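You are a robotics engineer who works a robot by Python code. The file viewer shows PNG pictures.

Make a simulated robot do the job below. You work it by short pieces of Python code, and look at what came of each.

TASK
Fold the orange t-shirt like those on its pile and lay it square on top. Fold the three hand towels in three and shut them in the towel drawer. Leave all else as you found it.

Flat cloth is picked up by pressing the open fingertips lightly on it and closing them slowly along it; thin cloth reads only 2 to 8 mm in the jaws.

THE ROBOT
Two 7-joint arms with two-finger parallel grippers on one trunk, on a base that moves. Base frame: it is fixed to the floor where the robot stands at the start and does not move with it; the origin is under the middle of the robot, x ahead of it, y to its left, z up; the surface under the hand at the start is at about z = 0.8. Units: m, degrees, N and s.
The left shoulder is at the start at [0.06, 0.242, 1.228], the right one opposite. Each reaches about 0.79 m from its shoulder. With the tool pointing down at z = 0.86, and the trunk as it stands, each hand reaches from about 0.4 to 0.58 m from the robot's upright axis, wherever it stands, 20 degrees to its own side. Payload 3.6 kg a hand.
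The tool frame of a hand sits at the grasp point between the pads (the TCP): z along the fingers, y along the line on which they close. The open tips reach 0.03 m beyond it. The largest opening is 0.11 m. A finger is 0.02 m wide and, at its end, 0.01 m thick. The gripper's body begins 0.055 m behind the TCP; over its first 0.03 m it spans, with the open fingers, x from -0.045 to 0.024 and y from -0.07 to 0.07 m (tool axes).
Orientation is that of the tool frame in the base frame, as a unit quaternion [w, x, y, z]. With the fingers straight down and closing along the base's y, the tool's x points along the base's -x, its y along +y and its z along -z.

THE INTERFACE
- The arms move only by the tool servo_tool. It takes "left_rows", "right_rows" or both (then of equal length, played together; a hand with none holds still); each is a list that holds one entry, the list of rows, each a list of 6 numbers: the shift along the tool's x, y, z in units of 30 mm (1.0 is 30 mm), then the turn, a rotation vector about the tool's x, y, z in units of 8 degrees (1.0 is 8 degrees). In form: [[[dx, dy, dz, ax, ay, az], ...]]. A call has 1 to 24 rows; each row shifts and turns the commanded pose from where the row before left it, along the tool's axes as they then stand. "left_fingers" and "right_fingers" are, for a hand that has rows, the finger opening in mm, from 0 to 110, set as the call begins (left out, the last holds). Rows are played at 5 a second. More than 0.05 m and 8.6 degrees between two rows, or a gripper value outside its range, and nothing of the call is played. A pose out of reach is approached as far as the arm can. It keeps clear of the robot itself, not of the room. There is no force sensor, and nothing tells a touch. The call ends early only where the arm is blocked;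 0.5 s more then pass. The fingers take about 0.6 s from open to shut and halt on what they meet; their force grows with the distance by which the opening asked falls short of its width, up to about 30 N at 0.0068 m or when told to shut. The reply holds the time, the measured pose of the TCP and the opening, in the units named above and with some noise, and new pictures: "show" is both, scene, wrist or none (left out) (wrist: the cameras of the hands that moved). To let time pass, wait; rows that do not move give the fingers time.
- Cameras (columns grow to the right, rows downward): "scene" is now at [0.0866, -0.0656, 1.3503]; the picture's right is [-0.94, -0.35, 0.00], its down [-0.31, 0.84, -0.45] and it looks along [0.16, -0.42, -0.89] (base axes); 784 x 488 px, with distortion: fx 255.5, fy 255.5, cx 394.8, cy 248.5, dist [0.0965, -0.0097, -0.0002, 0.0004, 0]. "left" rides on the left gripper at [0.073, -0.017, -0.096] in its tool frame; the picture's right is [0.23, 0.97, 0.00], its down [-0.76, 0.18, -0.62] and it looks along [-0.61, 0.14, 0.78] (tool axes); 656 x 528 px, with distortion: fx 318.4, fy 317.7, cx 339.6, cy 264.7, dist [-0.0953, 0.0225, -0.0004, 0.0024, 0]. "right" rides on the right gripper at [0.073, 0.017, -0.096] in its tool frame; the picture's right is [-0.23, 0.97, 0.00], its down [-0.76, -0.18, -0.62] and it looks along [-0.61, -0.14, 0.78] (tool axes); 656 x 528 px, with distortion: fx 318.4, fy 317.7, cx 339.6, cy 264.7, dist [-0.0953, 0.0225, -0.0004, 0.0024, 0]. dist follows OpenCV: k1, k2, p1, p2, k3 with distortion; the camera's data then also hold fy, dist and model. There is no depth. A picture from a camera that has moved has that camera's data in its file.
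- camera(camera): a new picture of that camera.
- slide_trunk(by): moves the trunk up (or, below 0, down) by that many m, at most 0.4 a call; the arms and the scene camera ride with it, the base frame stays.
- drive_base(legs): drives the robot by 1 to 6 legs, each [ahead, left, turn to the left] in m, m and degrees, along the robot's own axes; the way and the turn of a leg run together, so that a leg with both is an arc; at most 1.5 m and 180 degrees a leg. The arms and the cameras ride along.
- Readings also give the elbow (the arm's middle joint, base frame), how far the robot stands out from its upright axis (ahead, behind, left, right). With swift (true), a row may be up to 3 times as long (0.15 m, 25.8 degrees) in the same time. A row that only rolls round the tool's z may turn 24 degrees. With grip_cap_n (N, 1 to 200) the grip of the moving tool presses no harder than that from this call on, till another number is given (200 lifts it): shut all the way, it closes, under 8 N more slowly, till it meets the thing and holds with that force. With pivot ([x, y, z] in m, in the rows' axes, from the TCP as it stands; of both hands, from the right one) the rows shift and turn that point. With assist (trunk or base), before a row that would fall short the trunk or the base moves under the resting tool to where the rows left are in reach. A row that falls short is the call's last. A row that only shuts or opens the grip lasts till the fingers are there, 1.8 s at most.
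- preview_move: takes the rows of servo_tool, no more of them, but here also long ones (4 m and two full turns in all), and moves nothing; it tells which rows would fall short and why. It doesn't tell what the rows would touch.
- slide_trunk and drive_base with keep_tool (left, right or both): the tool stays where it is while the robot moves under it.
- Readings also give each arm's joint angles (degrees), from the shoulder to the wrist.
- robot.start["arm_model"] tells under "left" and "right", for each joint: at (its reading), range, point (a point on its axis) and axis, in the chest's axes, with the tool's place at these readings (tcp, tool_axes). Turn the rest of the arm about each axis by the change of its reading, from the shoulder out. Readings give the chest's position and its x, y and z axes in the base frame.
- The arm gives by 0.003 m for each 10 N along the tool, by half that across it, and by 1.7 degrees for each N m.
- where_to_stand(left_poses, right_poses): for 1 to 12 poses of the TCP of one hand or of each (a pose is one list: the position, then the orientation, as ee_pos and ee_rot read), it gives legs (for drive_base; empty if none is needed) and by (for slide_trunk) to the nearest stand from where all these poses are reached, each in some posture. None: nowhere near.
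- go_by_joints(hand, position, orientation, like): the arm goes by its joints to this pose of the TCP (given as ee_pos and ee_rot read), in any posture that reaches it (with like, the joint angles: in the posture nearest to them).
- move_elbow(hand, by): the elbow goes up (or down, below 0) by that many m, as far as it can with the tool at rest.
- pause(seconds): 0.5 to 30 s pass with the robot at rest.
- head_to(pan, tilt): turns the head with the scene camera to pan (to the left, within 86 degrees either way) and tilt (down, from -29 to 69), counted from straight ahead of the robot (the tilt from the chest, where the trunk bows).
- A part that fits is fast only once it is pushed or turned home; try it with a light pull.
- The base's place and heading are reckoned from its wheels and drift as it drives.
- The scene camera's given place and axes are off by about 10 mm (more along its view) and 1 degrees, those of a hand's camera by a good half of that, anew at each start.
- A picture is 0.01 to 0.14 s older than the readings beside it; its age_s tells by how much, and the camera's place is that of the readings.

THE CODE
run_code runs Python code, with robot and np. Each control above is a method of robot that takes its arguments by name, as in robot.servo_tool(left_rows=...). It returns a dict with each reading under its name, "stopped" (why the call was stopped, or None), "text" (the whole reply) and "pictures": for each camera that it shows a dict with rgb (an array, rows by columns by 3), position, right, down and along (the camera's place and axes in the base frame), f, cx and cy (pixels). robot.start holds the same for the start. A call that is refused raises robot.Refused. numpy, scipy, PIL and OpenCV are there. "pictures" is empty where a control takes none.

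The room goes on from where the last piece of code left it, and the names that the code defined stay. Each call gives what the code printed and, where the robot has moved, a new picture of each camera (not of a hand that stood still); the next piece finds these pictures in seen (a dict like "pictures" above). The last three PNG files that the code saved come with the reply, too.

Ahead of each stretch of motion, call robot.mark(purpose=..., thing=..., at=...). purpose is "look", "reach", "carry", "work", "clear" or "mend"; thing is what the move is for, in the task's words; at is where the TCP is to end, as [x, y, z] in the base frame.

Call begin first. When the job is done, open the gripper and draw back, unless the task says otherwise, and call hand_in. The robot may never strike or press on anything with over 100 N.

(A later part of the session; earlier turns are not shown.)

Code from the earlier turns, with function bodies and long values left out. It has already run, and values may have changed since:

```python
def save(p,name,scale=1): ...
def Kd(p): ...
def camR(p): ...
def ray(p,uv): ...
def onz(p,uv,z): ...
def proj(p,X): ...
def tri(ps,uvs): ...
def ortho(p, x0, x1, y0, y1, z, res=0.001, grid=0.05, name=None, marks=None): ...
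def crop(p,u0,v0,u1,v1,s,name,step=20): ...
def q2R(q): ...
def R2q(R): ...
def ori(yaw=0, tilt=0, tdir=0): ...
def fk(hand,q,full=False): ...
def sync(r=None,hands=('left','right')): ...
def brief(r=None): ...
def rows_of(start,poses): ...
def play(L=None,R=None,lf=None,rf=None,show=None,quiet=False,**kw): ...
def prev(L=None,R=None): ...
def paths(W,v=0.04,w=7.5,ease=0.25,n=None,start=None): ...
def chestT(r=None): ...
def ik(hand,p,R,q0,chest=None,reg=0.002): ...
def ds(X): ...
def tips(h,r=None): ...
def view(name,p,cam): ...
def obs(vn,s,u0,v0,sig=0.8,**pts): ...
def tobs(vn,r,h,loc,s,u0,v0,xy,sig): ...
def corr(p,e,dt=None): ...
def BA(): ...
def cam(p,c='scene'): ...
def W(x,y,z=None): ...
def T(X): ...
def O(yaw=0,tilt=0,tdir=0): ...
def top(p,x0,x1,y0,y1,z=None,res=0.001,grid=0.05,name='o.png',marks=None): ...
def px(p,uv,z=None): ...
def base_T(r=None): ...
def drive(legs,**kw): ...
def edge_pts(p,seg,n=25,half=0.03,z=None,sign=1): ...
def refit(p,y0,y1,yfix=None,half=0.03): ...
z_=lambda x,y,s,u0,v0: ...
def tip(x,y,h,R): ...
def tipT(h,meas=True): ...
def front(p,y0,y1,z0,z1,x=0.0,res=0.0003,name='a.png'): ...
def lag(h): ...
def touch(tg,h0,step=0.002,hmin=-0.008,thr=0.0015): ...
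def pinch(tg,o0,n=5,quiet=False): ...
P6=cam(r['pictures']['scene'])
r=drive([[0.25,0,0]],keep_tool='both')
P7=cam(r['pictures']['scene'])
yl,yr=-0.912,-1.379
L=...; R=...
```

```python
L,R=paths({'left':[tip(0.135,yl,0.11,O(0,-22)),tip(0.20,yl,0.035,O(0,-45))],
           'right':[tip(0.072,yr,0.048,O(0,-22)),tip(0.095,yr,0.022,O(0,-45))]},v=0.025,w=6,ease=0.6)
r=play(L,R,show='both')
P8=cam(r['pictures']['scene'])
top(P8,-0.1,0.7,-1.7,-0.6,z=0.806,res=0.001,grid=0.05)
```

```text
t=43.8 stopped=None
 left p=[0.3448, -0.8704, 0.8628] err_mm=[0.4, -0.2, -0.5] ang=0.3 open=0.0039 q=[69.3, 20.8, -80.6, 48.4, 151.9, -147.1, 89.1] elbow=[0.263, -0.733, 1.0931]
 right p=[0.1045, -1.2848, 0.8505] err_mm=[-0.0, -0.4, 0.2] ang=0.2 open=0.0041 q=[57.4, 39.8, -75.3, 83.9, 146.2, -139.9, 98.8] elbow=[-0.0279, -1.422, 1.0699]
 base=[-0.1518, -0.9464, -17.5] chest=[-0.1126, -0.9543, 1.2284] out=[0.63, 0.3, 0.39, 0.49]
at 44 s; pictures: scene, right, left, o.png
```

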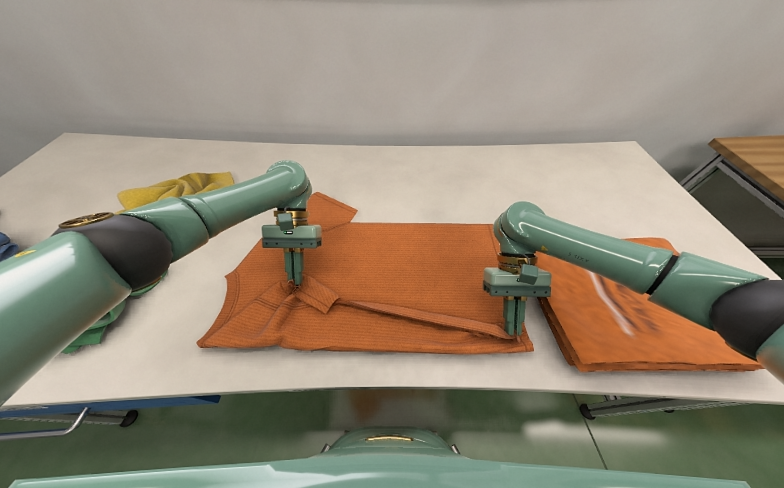

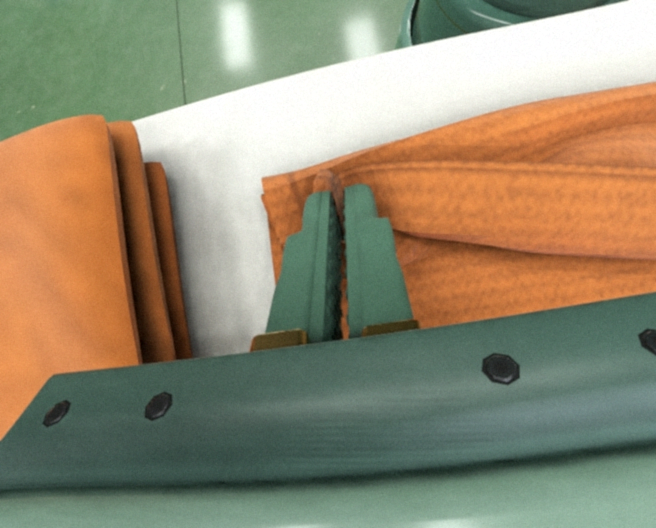

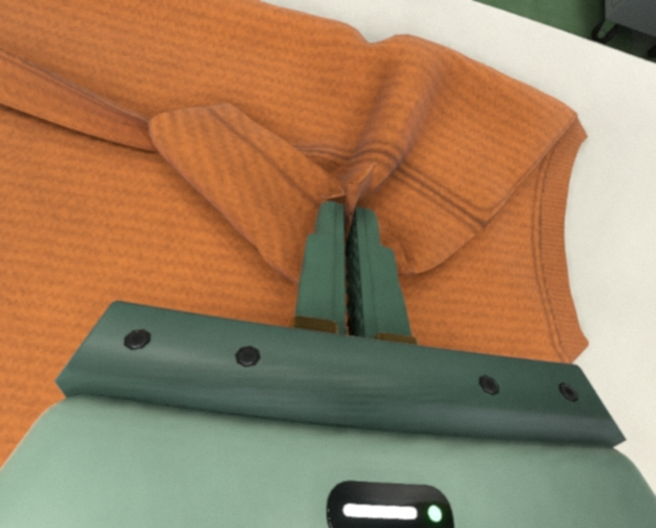

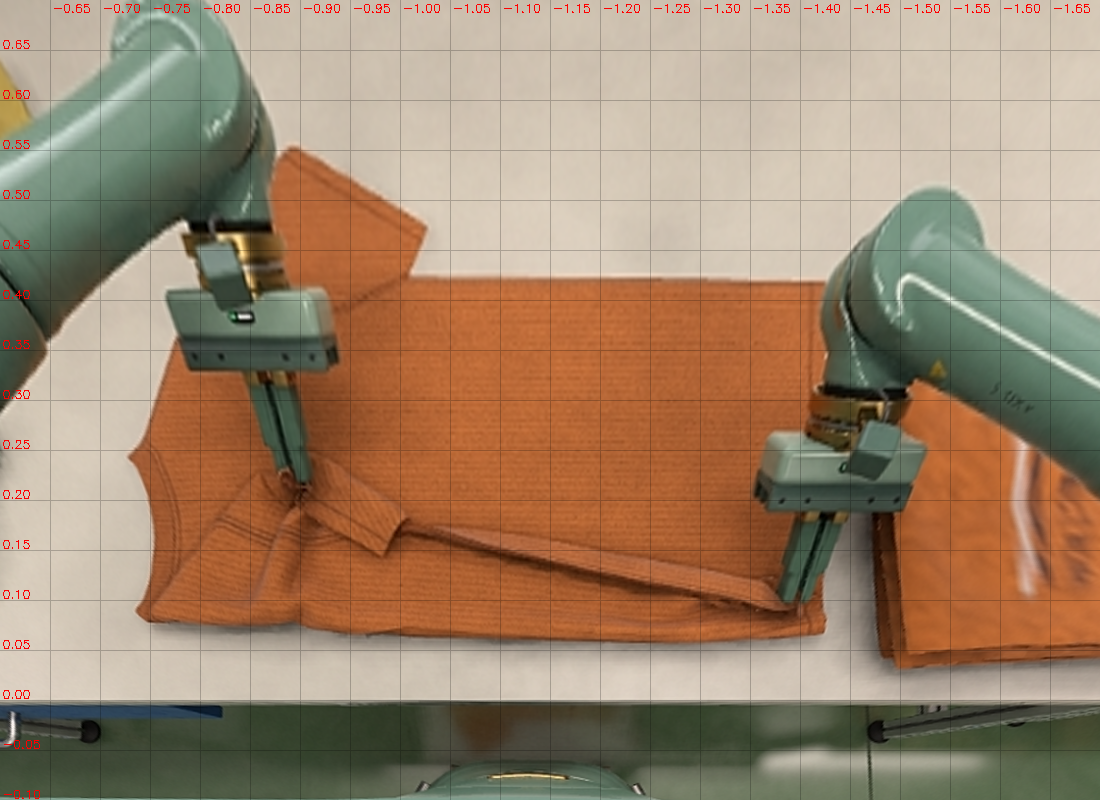

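```python
for tl in (-40,-30,-20):
    L,R=paths({'left':[tip(0.14,yl,0.15,O(0,(tl-45)/2)),tip(0.06,yl,0.22,O(0,tl)),tip(-0.005,yl,0.165,O(0,tl))],
           'right':[tip(0.075,yr,0.07,O(0,(tl-45)/2)),tip(0.04,yr,0.10,O(0,tl)),tip(-0.005,yr,0.052,O(0,tl))]},v=0.03,w=6,ease=0.6)
    print(tl,len(L)); pv=prev(L,R)
```

```text
-40 16
PREVIEW: left hand would fall short: row 7, 8, 9 (row 7: joint 5 at its end (1 is at the shoulder); short by 0.012 m and 0.0 degrees; another posture of the arm reaches the last pose; with assist the robot looks for a place from which the rows are in reach)
-30 17
PREVIEW: every row is in reach
-20 17
PREVIEW: every row is in reach
at 45 s; pictures: scene
```

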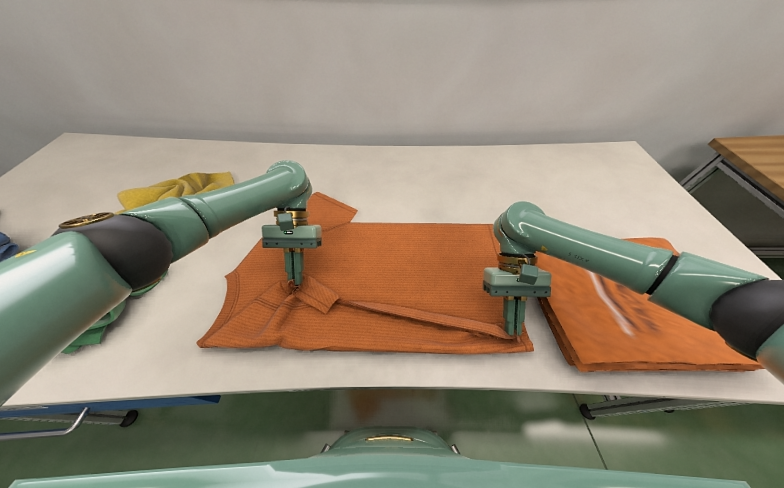

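```python
tl=-30
L,R=paths({'left':[tip(0.14,yl,0.15,O(0,(tl-45)/2)),tip(0.06,yl,0.22,O(0,tl)),tip(-0.005,yl,0.165,O(0,tl))],
           'right':[tip(0.075,yr,0.07,O(0,(tl-45)/2)),tip(0.04,yr,0.10,O(0,tl)),tip(-0.005,yr,0.052,O(0,tl))]},v=0.03,w=6,ease=0.6)
robot.mark(purpose="mend",thing="orange t-shirt",at=R[-1][0].tolist())
r=play(L,R,show='both')
P9=cam(r['pictures']['scene'])
top(P9,-0.1,0.7,-1.7,-0.6,z=0.806,res=0.001,grid=0.05)
```

```text
t=49.0 stopped=None
 left p=[0.143, -0.8069, 0.9955] err_mm=[0.1, 0.1, -0.5] ang=0.2 open=0.0039 q=[77.3, 58.4, -84.0, 135.3, 145.4, -118.9, 118.6] elbow=[0.2261, -0.5461, 1.1681]
 right p=[0.0038, -1.2527, 0.8832] err_mm=[0.6, -0.1, 0.2] ang=0.3 open=0.0041 q=[46.3, 58.1, -69.6, 124.7, 125.5, -122.5, 106.4] elbow=[-0.1229, -1.4681, 1.089]
 base=[-0.1518, -0.9464, -17.5] chest=[-0.1128, -0.9542, 1.2289] out=[0.4, 0.3, 0.56, 0.56]
at 49 s; pictures: scene, right, left, o.png
```

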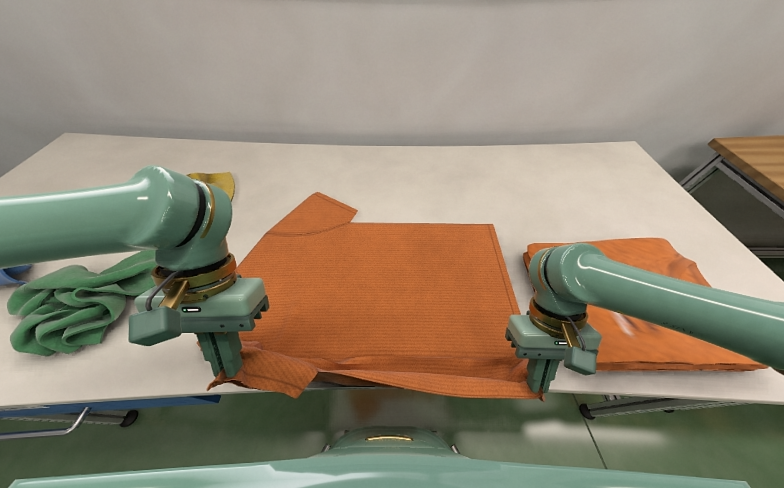

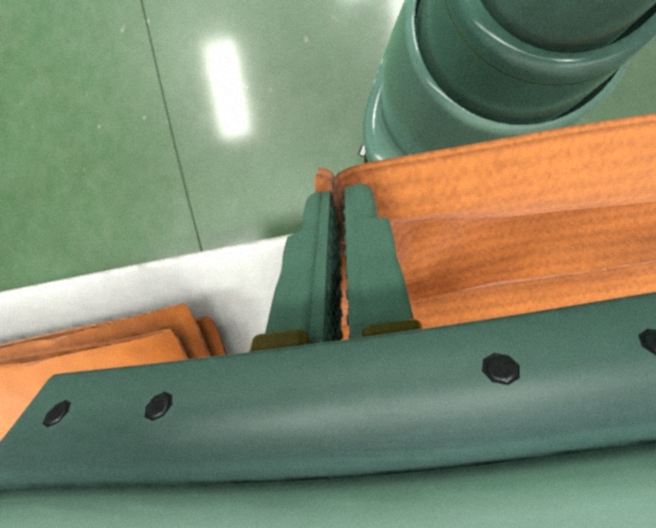

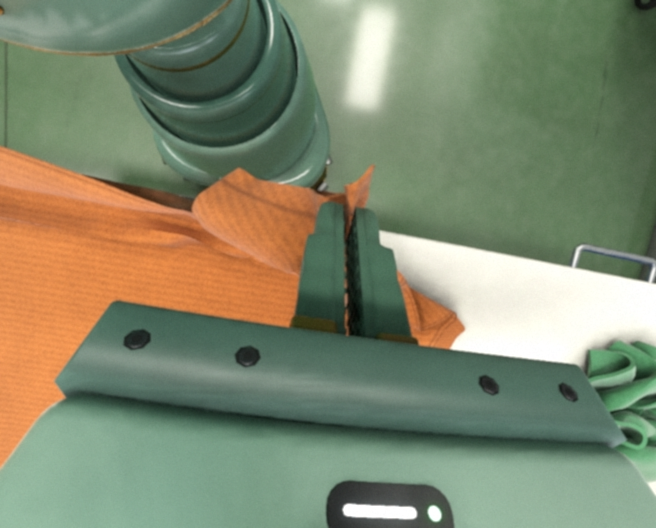

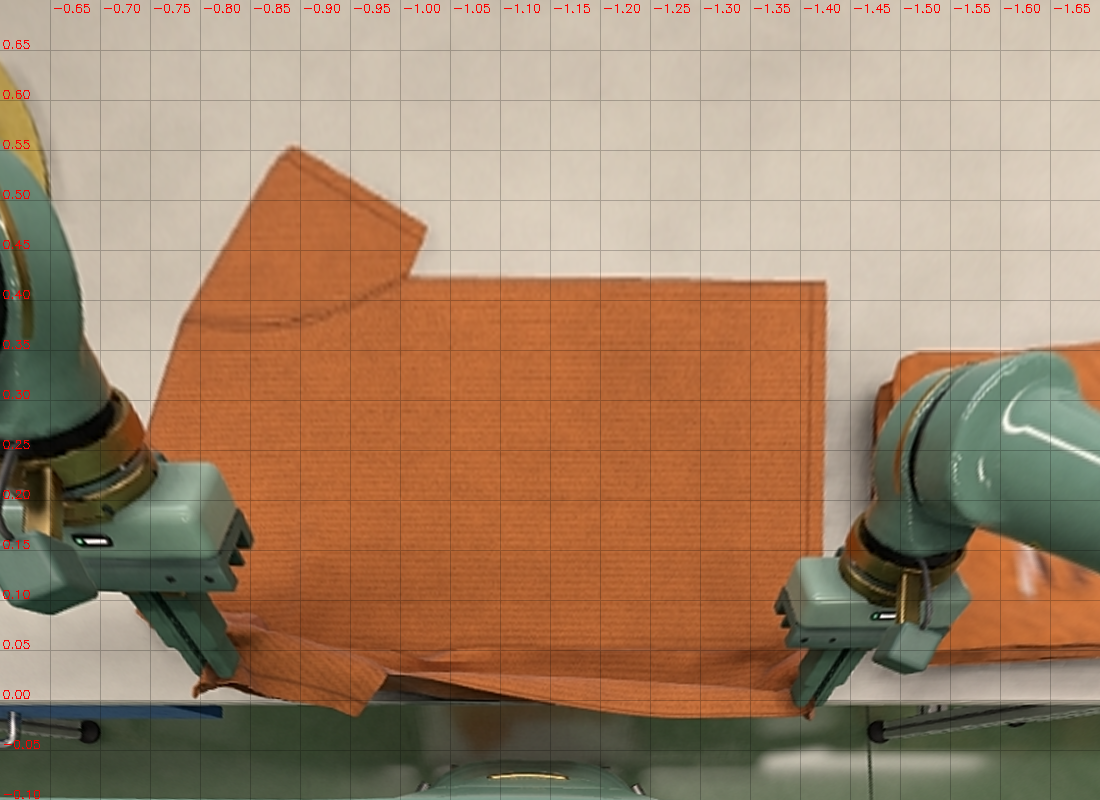

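```python
crop(P9,190,300,570,420,4.1,'a.png'); L9=cam(seen['left'],'left'); R9=cam(seen['right'],'right')
crop(L9,0,120,500,360,3,'b.png'); crop(R9,200,100,656,360,3,'c.png')
```

```text
at 49 s; pictures: a.png, b.png, c.png
```

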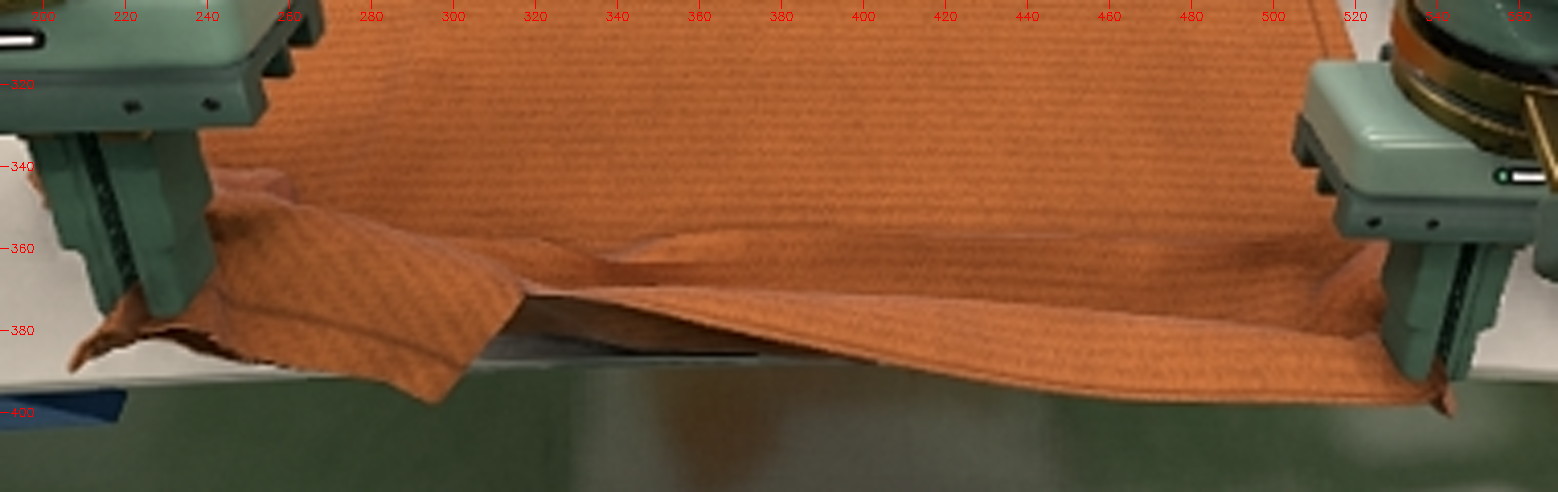

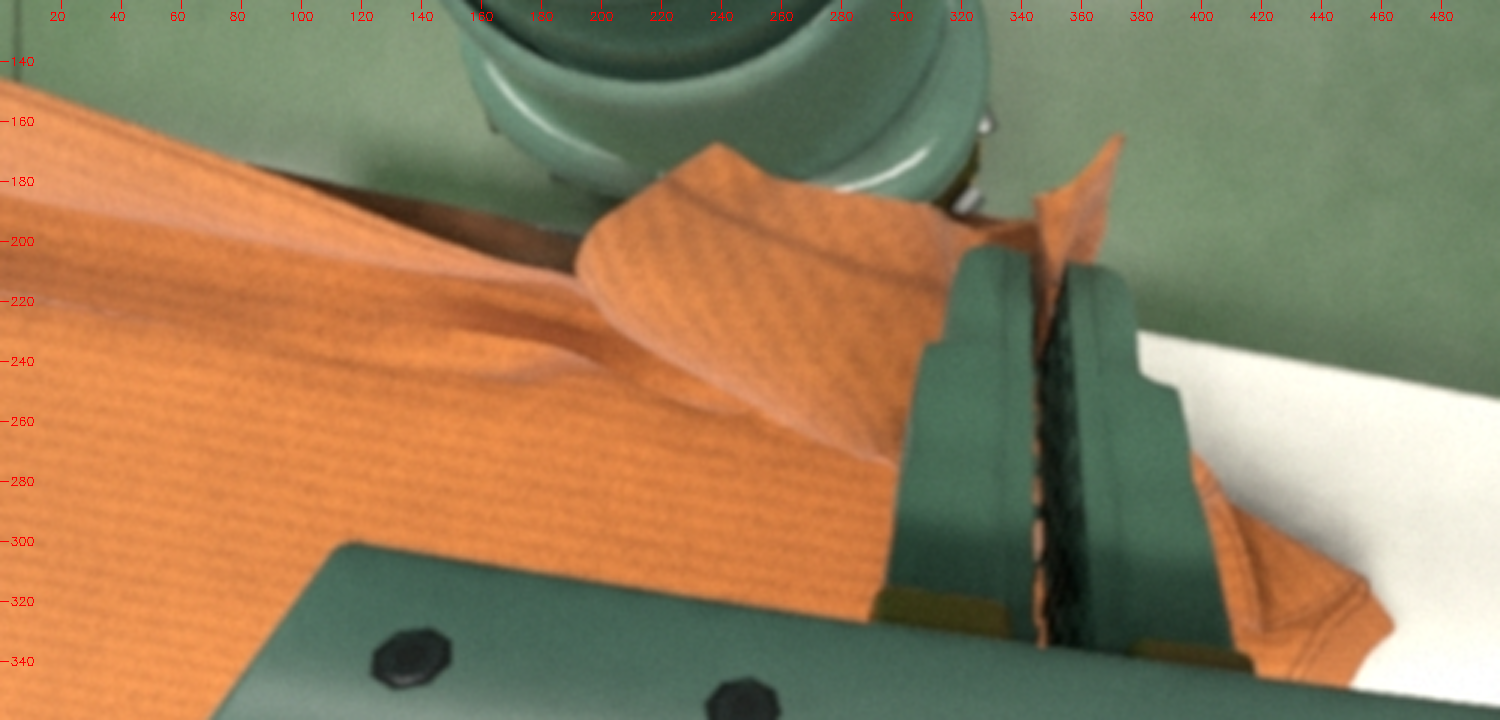

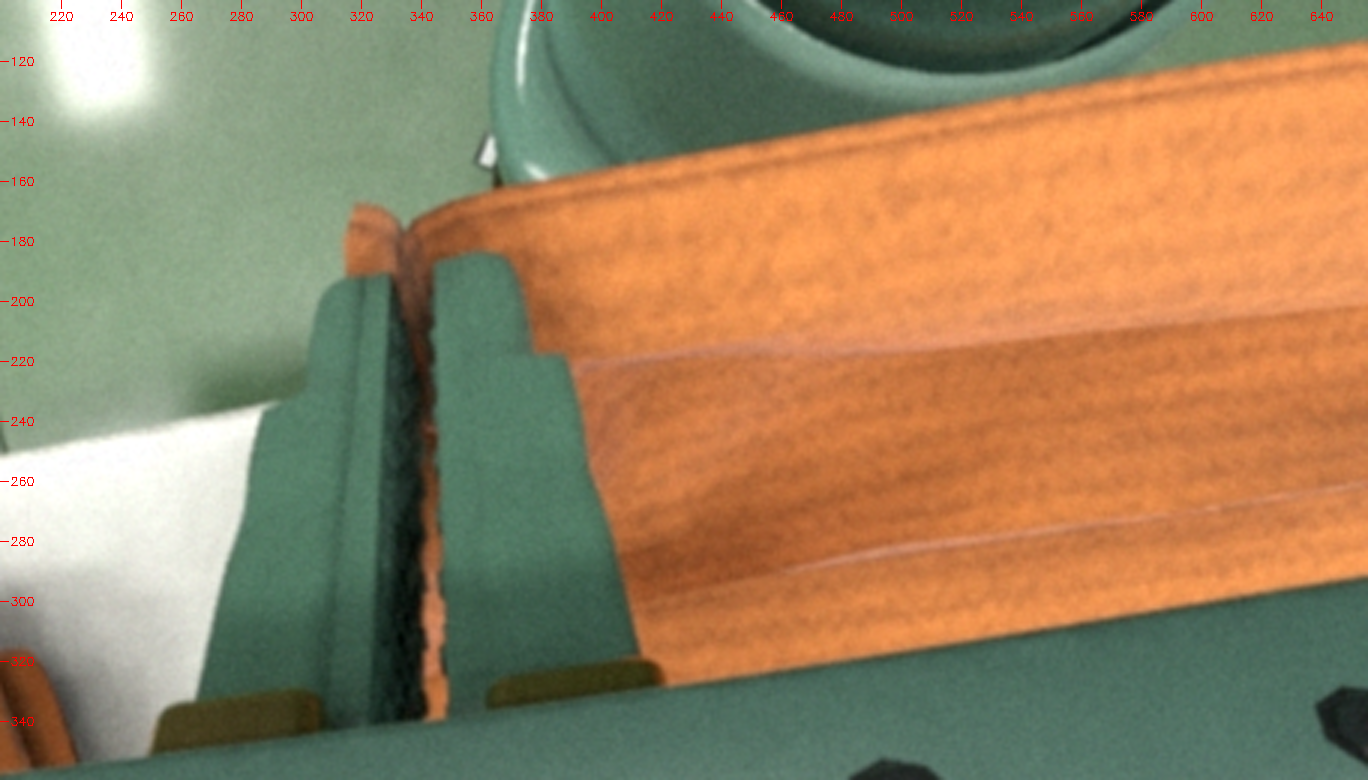

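```python
print(px(L9,[(465,328),(455,312),(430,297),(400,275),(420,330)],0.806))
print(px(P9,[(320,378),(350,385),(375,386),(400,357),(480,358),(340,363)],0.806))
top(L9,-0.06,0.2,-1.2,-0.68,z=0.806,res=0.0004,grid=0.02,name='a.png')
```

```text
[[ 0.0829 -0.7371  0.806 ]
 [ 0.0668 -0.7536  0.806 ]
 [ 0.0548 -0.7858  0.806 ]
 [ 0.0372 -0.8234  0.806 ]
 [ 0.0922 -0.788   0.806 ]]
[[ 1.4600e-02 -9.9380e-01  8.0600e-01]
 [ 1.8000e-03 -1.0527e+00  8.0600e-01]
 [-5.0000e-04 -1.1004e+00  8.0600e-01]
 [ 5.0200e-02 -1.1492e+00  8.0600e-01]
 [ 4.9900e-02 -1.3121e+00  8.0600e-01]
 [ 4.0200e-02 -1.0285e+00  8.0600e-01]]
at 49 s; pictures: a.png
```

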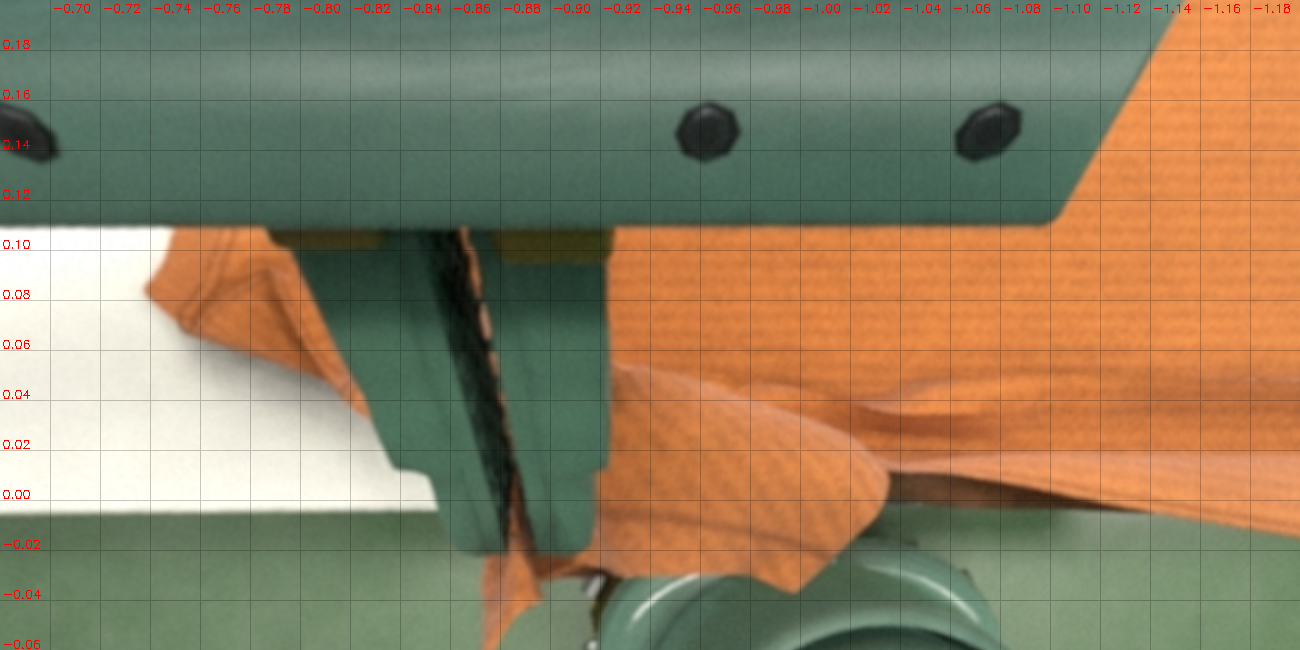

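```python
L,R=paths({'left':[tip(0.07,yl,0.125,O(0,-35)),tip(0.15,yl,0.075,O(0,-42)),tip(0.215,yl,0.03,O(0,-45))],
           'right':[tip(0.03,yr,0.045,O(0,-38)),tip(0.068,yr,0.034,O(0,-47)),tip(0.10,yr,0.022,O(0,-52))]},v=0.025,w=6,ease=0.6)
print(len(L)); pv=prev(L,R)
if 'every row' in pv['text']:
    robot.mark(purpose="work",thing="orange t-shirt",at=R[-1][0].tolist())
    r=play(L,R,show='both')
    P10=cam(r['pictures']['scene'])
    top(P10,-0.1,0.7,-1.7,-0.6,z=0.806,res=0.001,grid=0.05)
```

```text
16
PREVIEW: every row is in reach
t=52.8 stopped=None
 left p=[0.3589, -0.8748, 0.8572] err_mm=[0.2, -0.1, -1.1] ang=0.1 open=0.0039 q=[72.2, 15.3, -87.7, 36.0, 152.6, -143.2, 79.0] elbow=[0.264, -0.765, 1.1018]
 right p=[0.1122, -1.2868, 0.8489] err_mm=[0.6, -0.2, 0.6] ang=0.5 open=0.0041 q=[63.1, 35.7, -84.7, 73.6, 154.8, -141.1, 95.1] elbow=[0.0001, -1.4108, 1.0808]
 base=[-0.1518, -0.9464, -17.5] chest=[-0.1128, -0.9541, 1.2291] out=[0.65, 0.3, 0.36, 0.47]
at 53 s; pictures: scene, right, left, o.png
```

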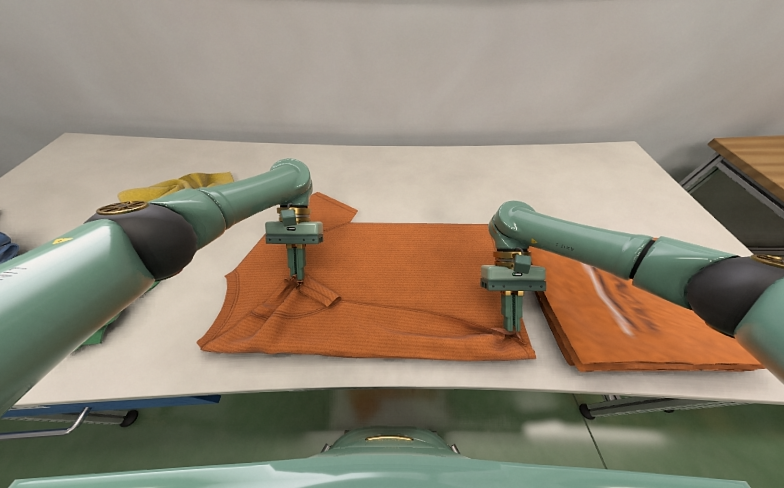

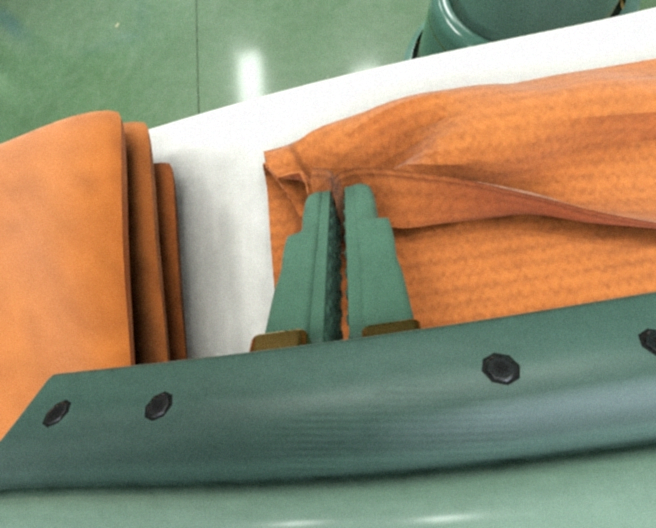

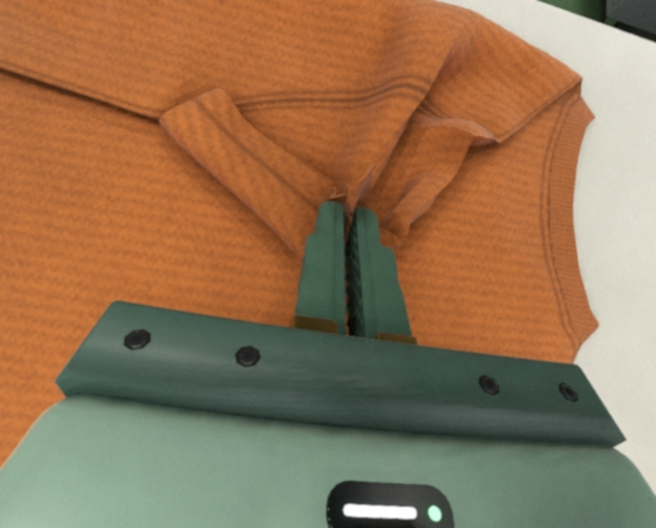

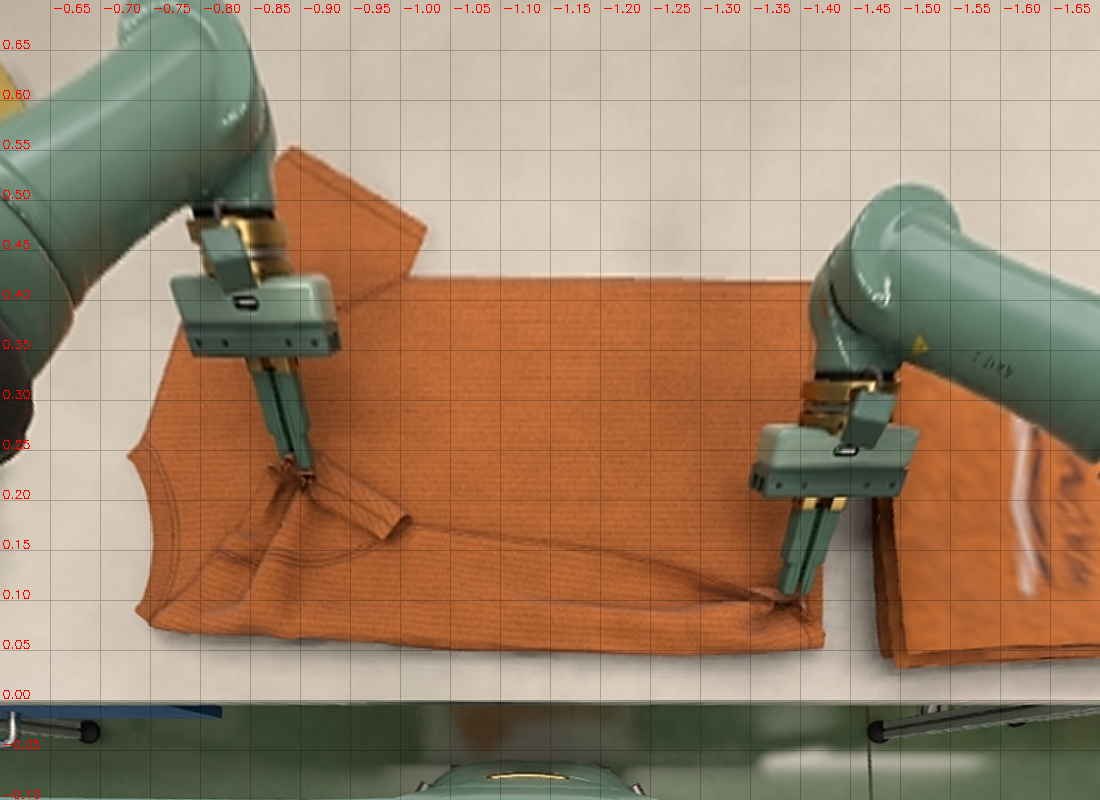

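```python
robot.mark(purpose="clear",thing="orange t-shirt",at=tip(0.20,yr,0.08,O(0,-20))[0].tolist())
L,R=paths({'left':[tip(0.222,yl,0.03,O(0,-44))],'right':[tip(0.107,yr,0.022,O(0,-51))]},n=2)
r=play(L,R,lf=16,rf=16,quiet=True)
L,R=paths({'left':[tip(0.27,yl,0.036,O(0,-28)),tip(0.32,yl,0.09,O(0,0))],
           'right':[tip(0.16,yr,0.028,O(0,-40)),tip(0.25,yr,0.09,O(0,-5))]},v=0.03,w=7,ease=0.5)
pv=prev(L,R)
r=play(L,R,lf=30,rf=30,show='both')
P11=cam(r['pictures']['scene'])
top(P11,-0.1,0.7,-1.7,-0.6,z=0.806,res=0.001,grid=0.05)
```

```text
PREVIEW: every row is in reach
t=56.5 stopped=None
 left p=[0.4396, -0.9004, 0.9196] err_mm=[0.9, -0.7, -0.4] ang=0.2 open=0.0299 q=[74.9, 34.0, -76.6, 77.9, 105.7, -105.3, 75.8] elbow=[0.271, -0.6647, 1.133]
 right p=[0.2359, -1.3254, 0.9212] err_mm=[1.2, -0.2, 0.4] ang=0.2 open=0.0301 q=[61.7, 40.8, -60.6, 92.4, 110.8, -123.2, 86.6] elbow=[-0.0201, -1.4318, 1.095]
 base=[-0.1518, -0.9464, -17.5] chest=[-0.1128, -0.9542, 1.2295] out=[0.6, 0.3, 0.46, 0.5]
at 56 s; pictures: scene, right, left, o.png
```

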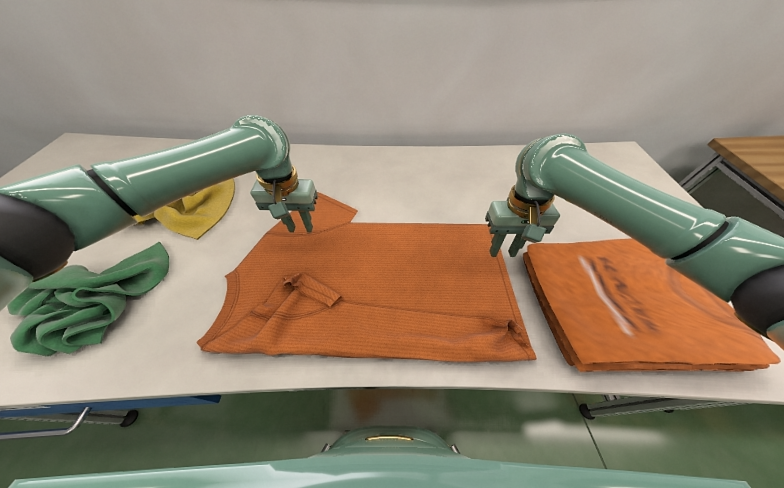

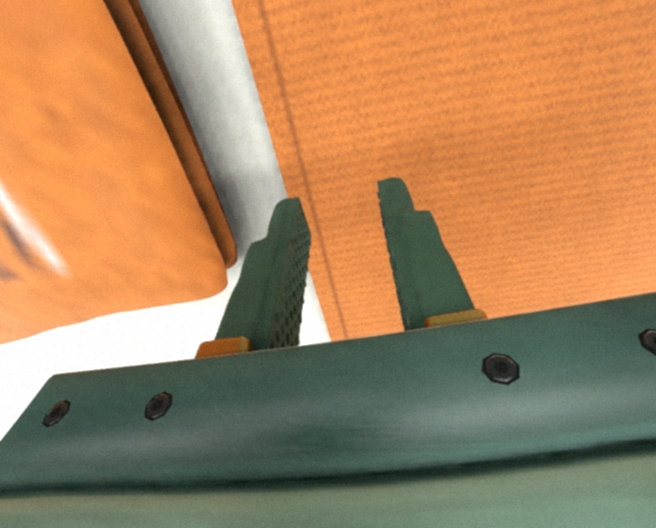

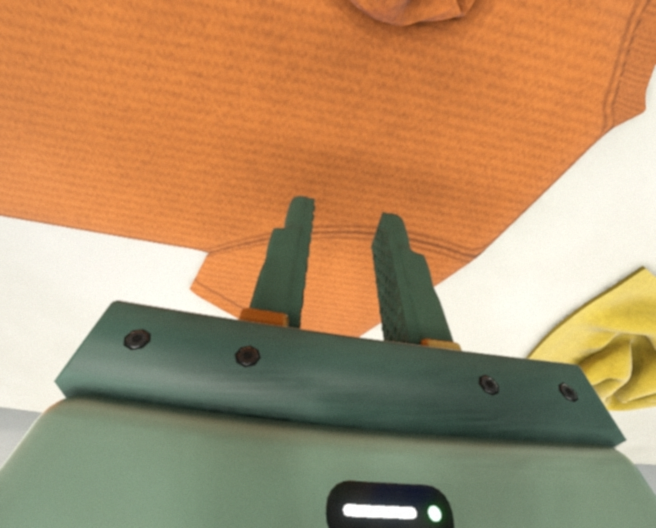

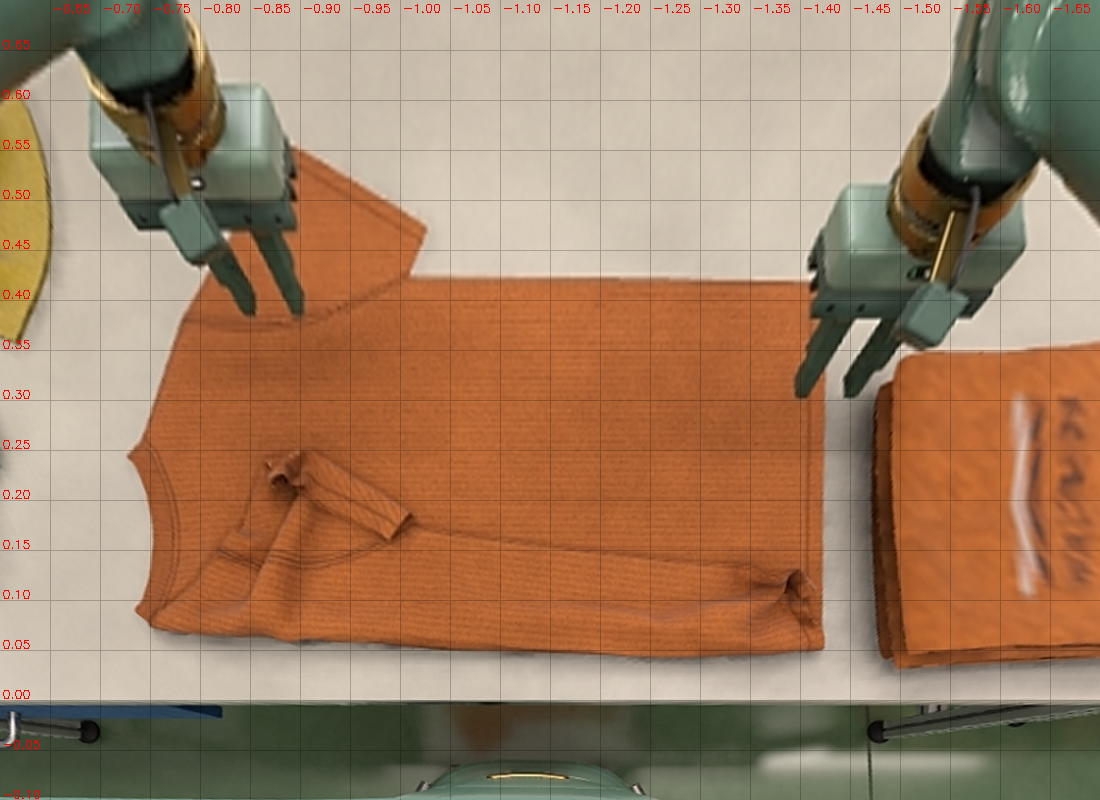

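```python
crop(P11,190,250,370,370,8,'a.png',10); crop(P11,420,290,560,375,10,'b.png',10)
```

```text
at 56 s; pictures: a.png, b.png
```

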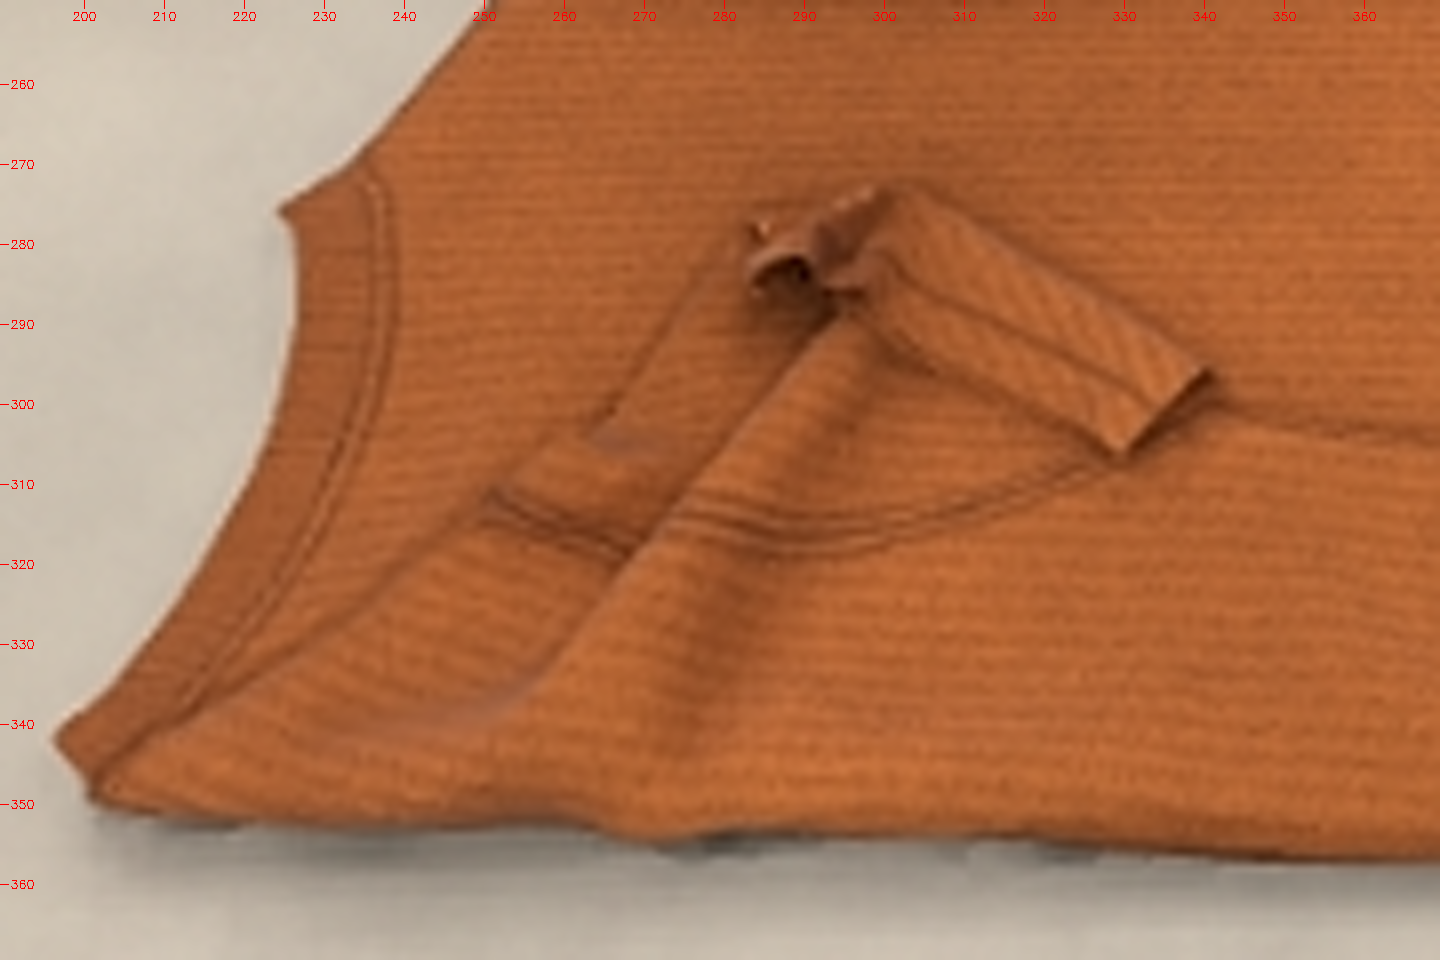

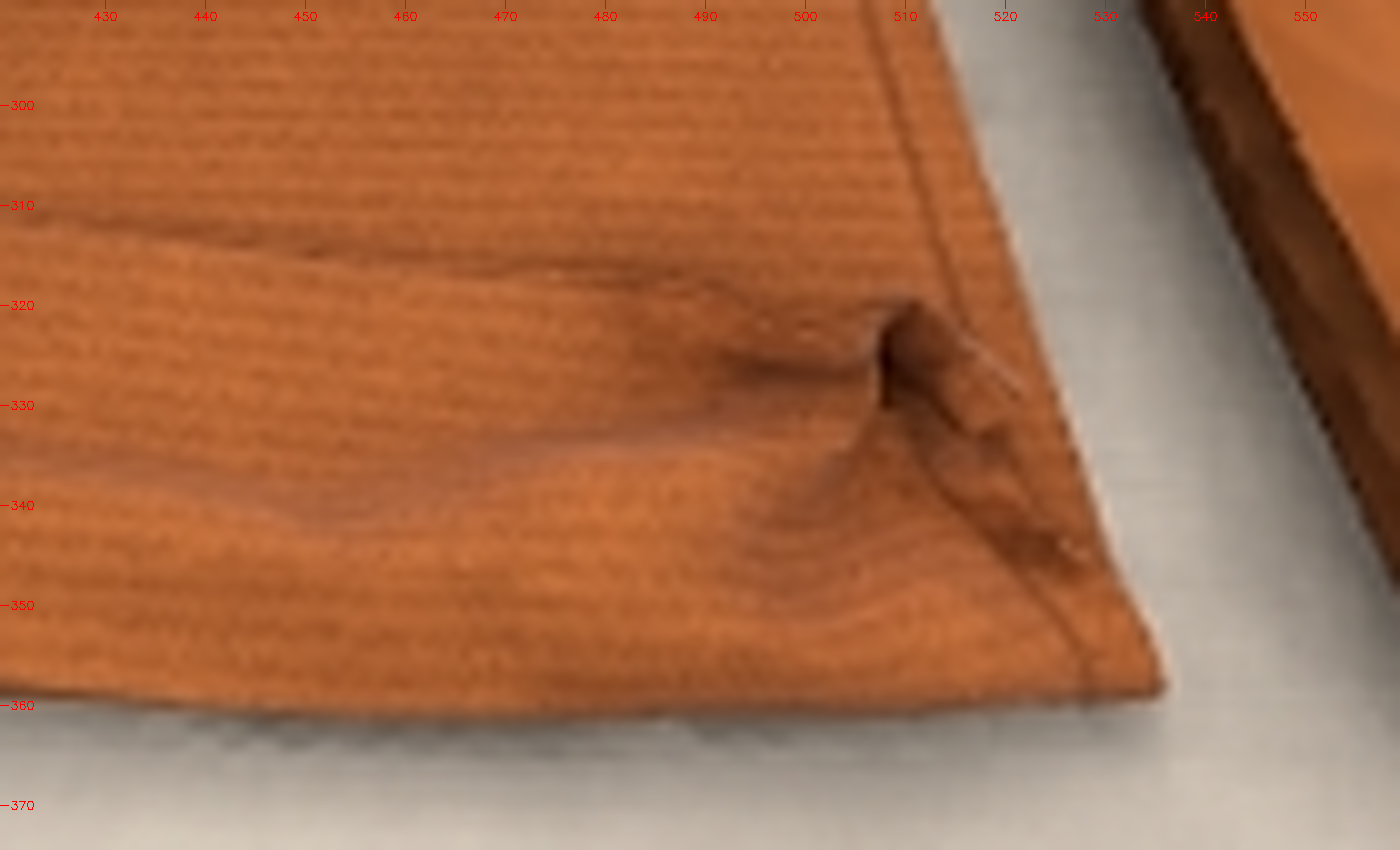

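```python
def dirv(yaw): a=np.radians(yaw); return np.array([-np.sin(a),np.cos(a)])   # closing axis in the table frame
sl,sr=np.array([0.172,-0.878]),np.array([0.086,-1.372])
ul,ur=np.array([0.97,-0.24]),np.array([0.8,-0.6])
Rl,Rr=O(-104),O(53)
L,R=paths({'left':[tip(*sl,0.05,O(-85)),tip(*sl,0.007,Rl)],'right':[tip(*sr,0.05,O(45)),tip(*sr,0.007,Rr)]},v=0.03,w=8.2,ease=0.35)
print(len(L)); pv=prev(L,R)
if 'every row' in pv['text']:
    robot.mark(purpose="work",thing="orange t-shirt",at=R[-1][0].tolist())
    r=play(L,R,lf=4,rf=4,show='both'); print(tipT('left'),tipT('right'))
```

```text
17
PREVIEW: every row is in reach
t=60.3 stopped=None
 left p=[0.3078, -0.823, 0.8375] err_mm=[0.2, 0.0, 0.5] ang=0.3 open=0.0039 q=[54.6, 52.5, -75.2, 109.2, 89.5, -96.3, -18.8] elbow=[0.205, -0.56, 1.091]
 right p=[0.078, -1.2688, 0.8374] err_mm=[0.2, -0.1, 0.4] ang=0.1 open=0.0043 q=[32.8, 55.0, -59.1, 125.7, 83.4, -107.4, 42.3] elbow=[-0.1451, -1.451, 1.0551]
 base=[-0.1518, -0.9464, -17.5] chest=[-0.1134, -0.954, 1.2288] out=[0.46, 0.3, 0.54, 0.55]
[ 0.1721 -0.8779  0.0075] [ 0.0863 -1.3721  0.0074]
at 60 s; pictures: scene, right, left
```

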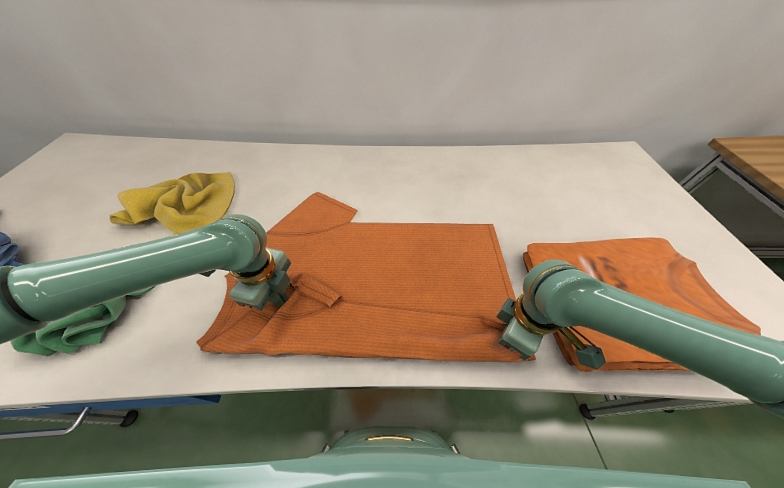

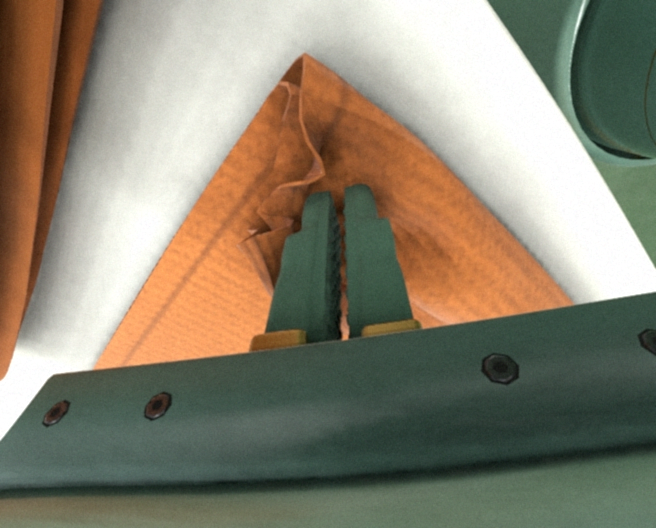

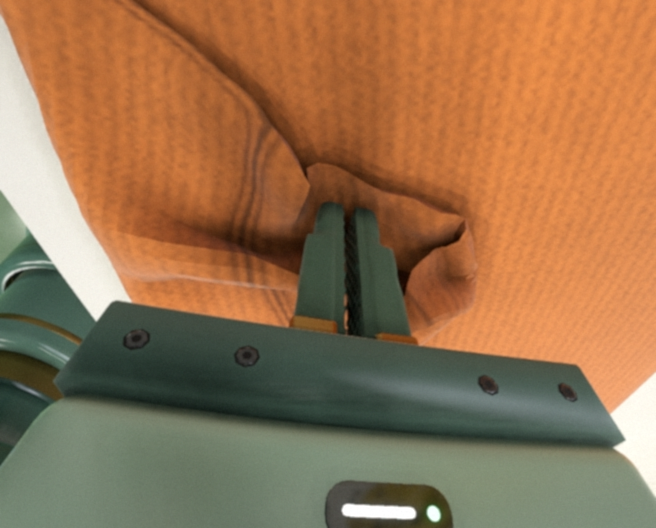

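```python
def spread(tg,n=4,o0=4):
    """tg: {hand:(xy,u,h,R,o1)}: open to o1 while the TCP shifts along u so that the inner finger stays put"""
    for i in range(0,n+1):
        a={};o={}
        for k,(xy,u,h,Rr,o1) in tg.items():
            o[k]=o0+(o1-o0)*i/n; a[k]=[tip(*(np.array(xy)+np.array(u)*(o[k]-o0)/2000),h,Rr)]
        r=play(a.get('left'),a.get('right'),lf=o.get('left'),rf=o.get('right'),quiet=True,show='both' if i==n else None)
        print('t',r['time'],{k:(r[k+'_opening'],round(float(lag(k)),4)) for k in tg})
    return r
r=spread({'left':(sl,ul,0.0055,Rl,96),'right':(sr,ur,0.0055,Rr,64)},n=5)
```

```text
t 61.0 {'left': (0.0039, 0.0015), 'right': (0.0043, 0.0015)}
t 61.8 {'left': (0.0221, 0.0016), 'right': (0.0158, 0.0016)}
t 62.6 {'left': (0.0403, 0.0015), 'right': (0.0273, 0.0018)}
t 63.4 {'left': (0.0585, 0.0015), 'right': (0.0399, 0.002)}
t 64.3 {'left': (0.0769, 0.0015), 'right': (0.0515, 0.002)}
t 65.0 {'left': (0.0951, 0.0018), 'right': (0.0633, 0.0018)}
at 65 s; pictures: scene, right, left
```

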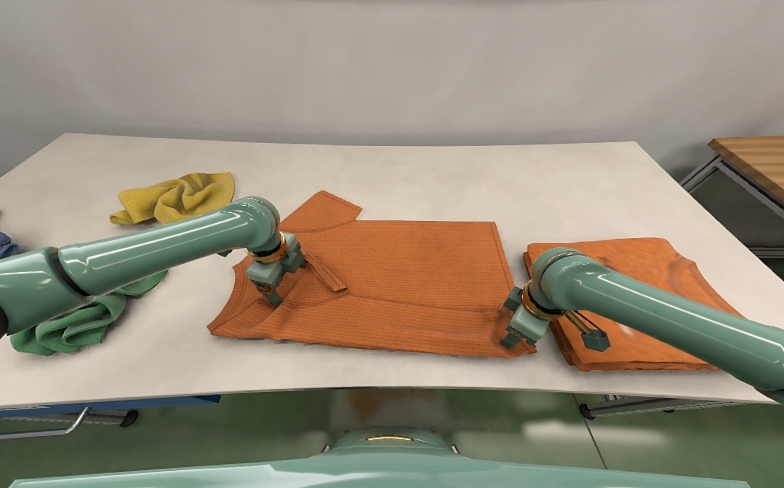

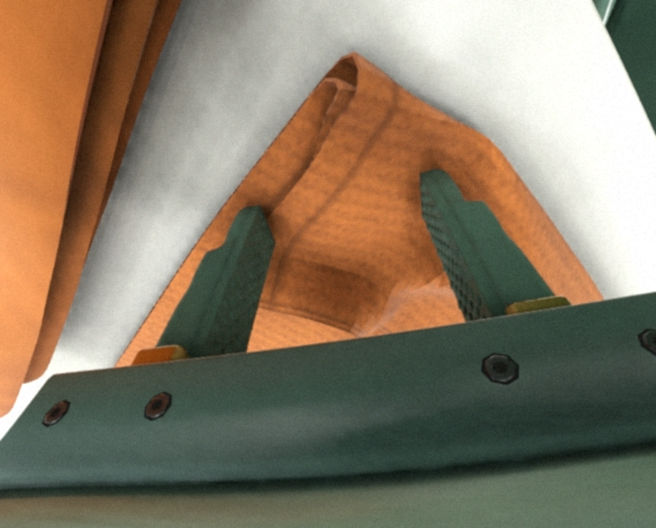

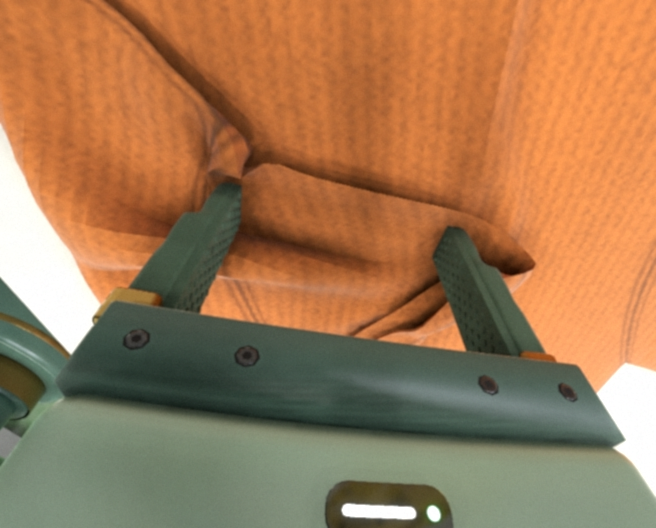

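```python
P12=cam(seen['scene']); L12=cam(seen['left'],'left')
top(P12,-0.05,0.65,-1.55,-0.65,z=0.806,res=0.0006,grid=0.05)
top(L12,0.0,0.5,-1.0,-0.65,z=0.806,res=0.0005,grid=0.05,name='a.png')
```

```text
at 65 s; pictures: o.png, a.png
```

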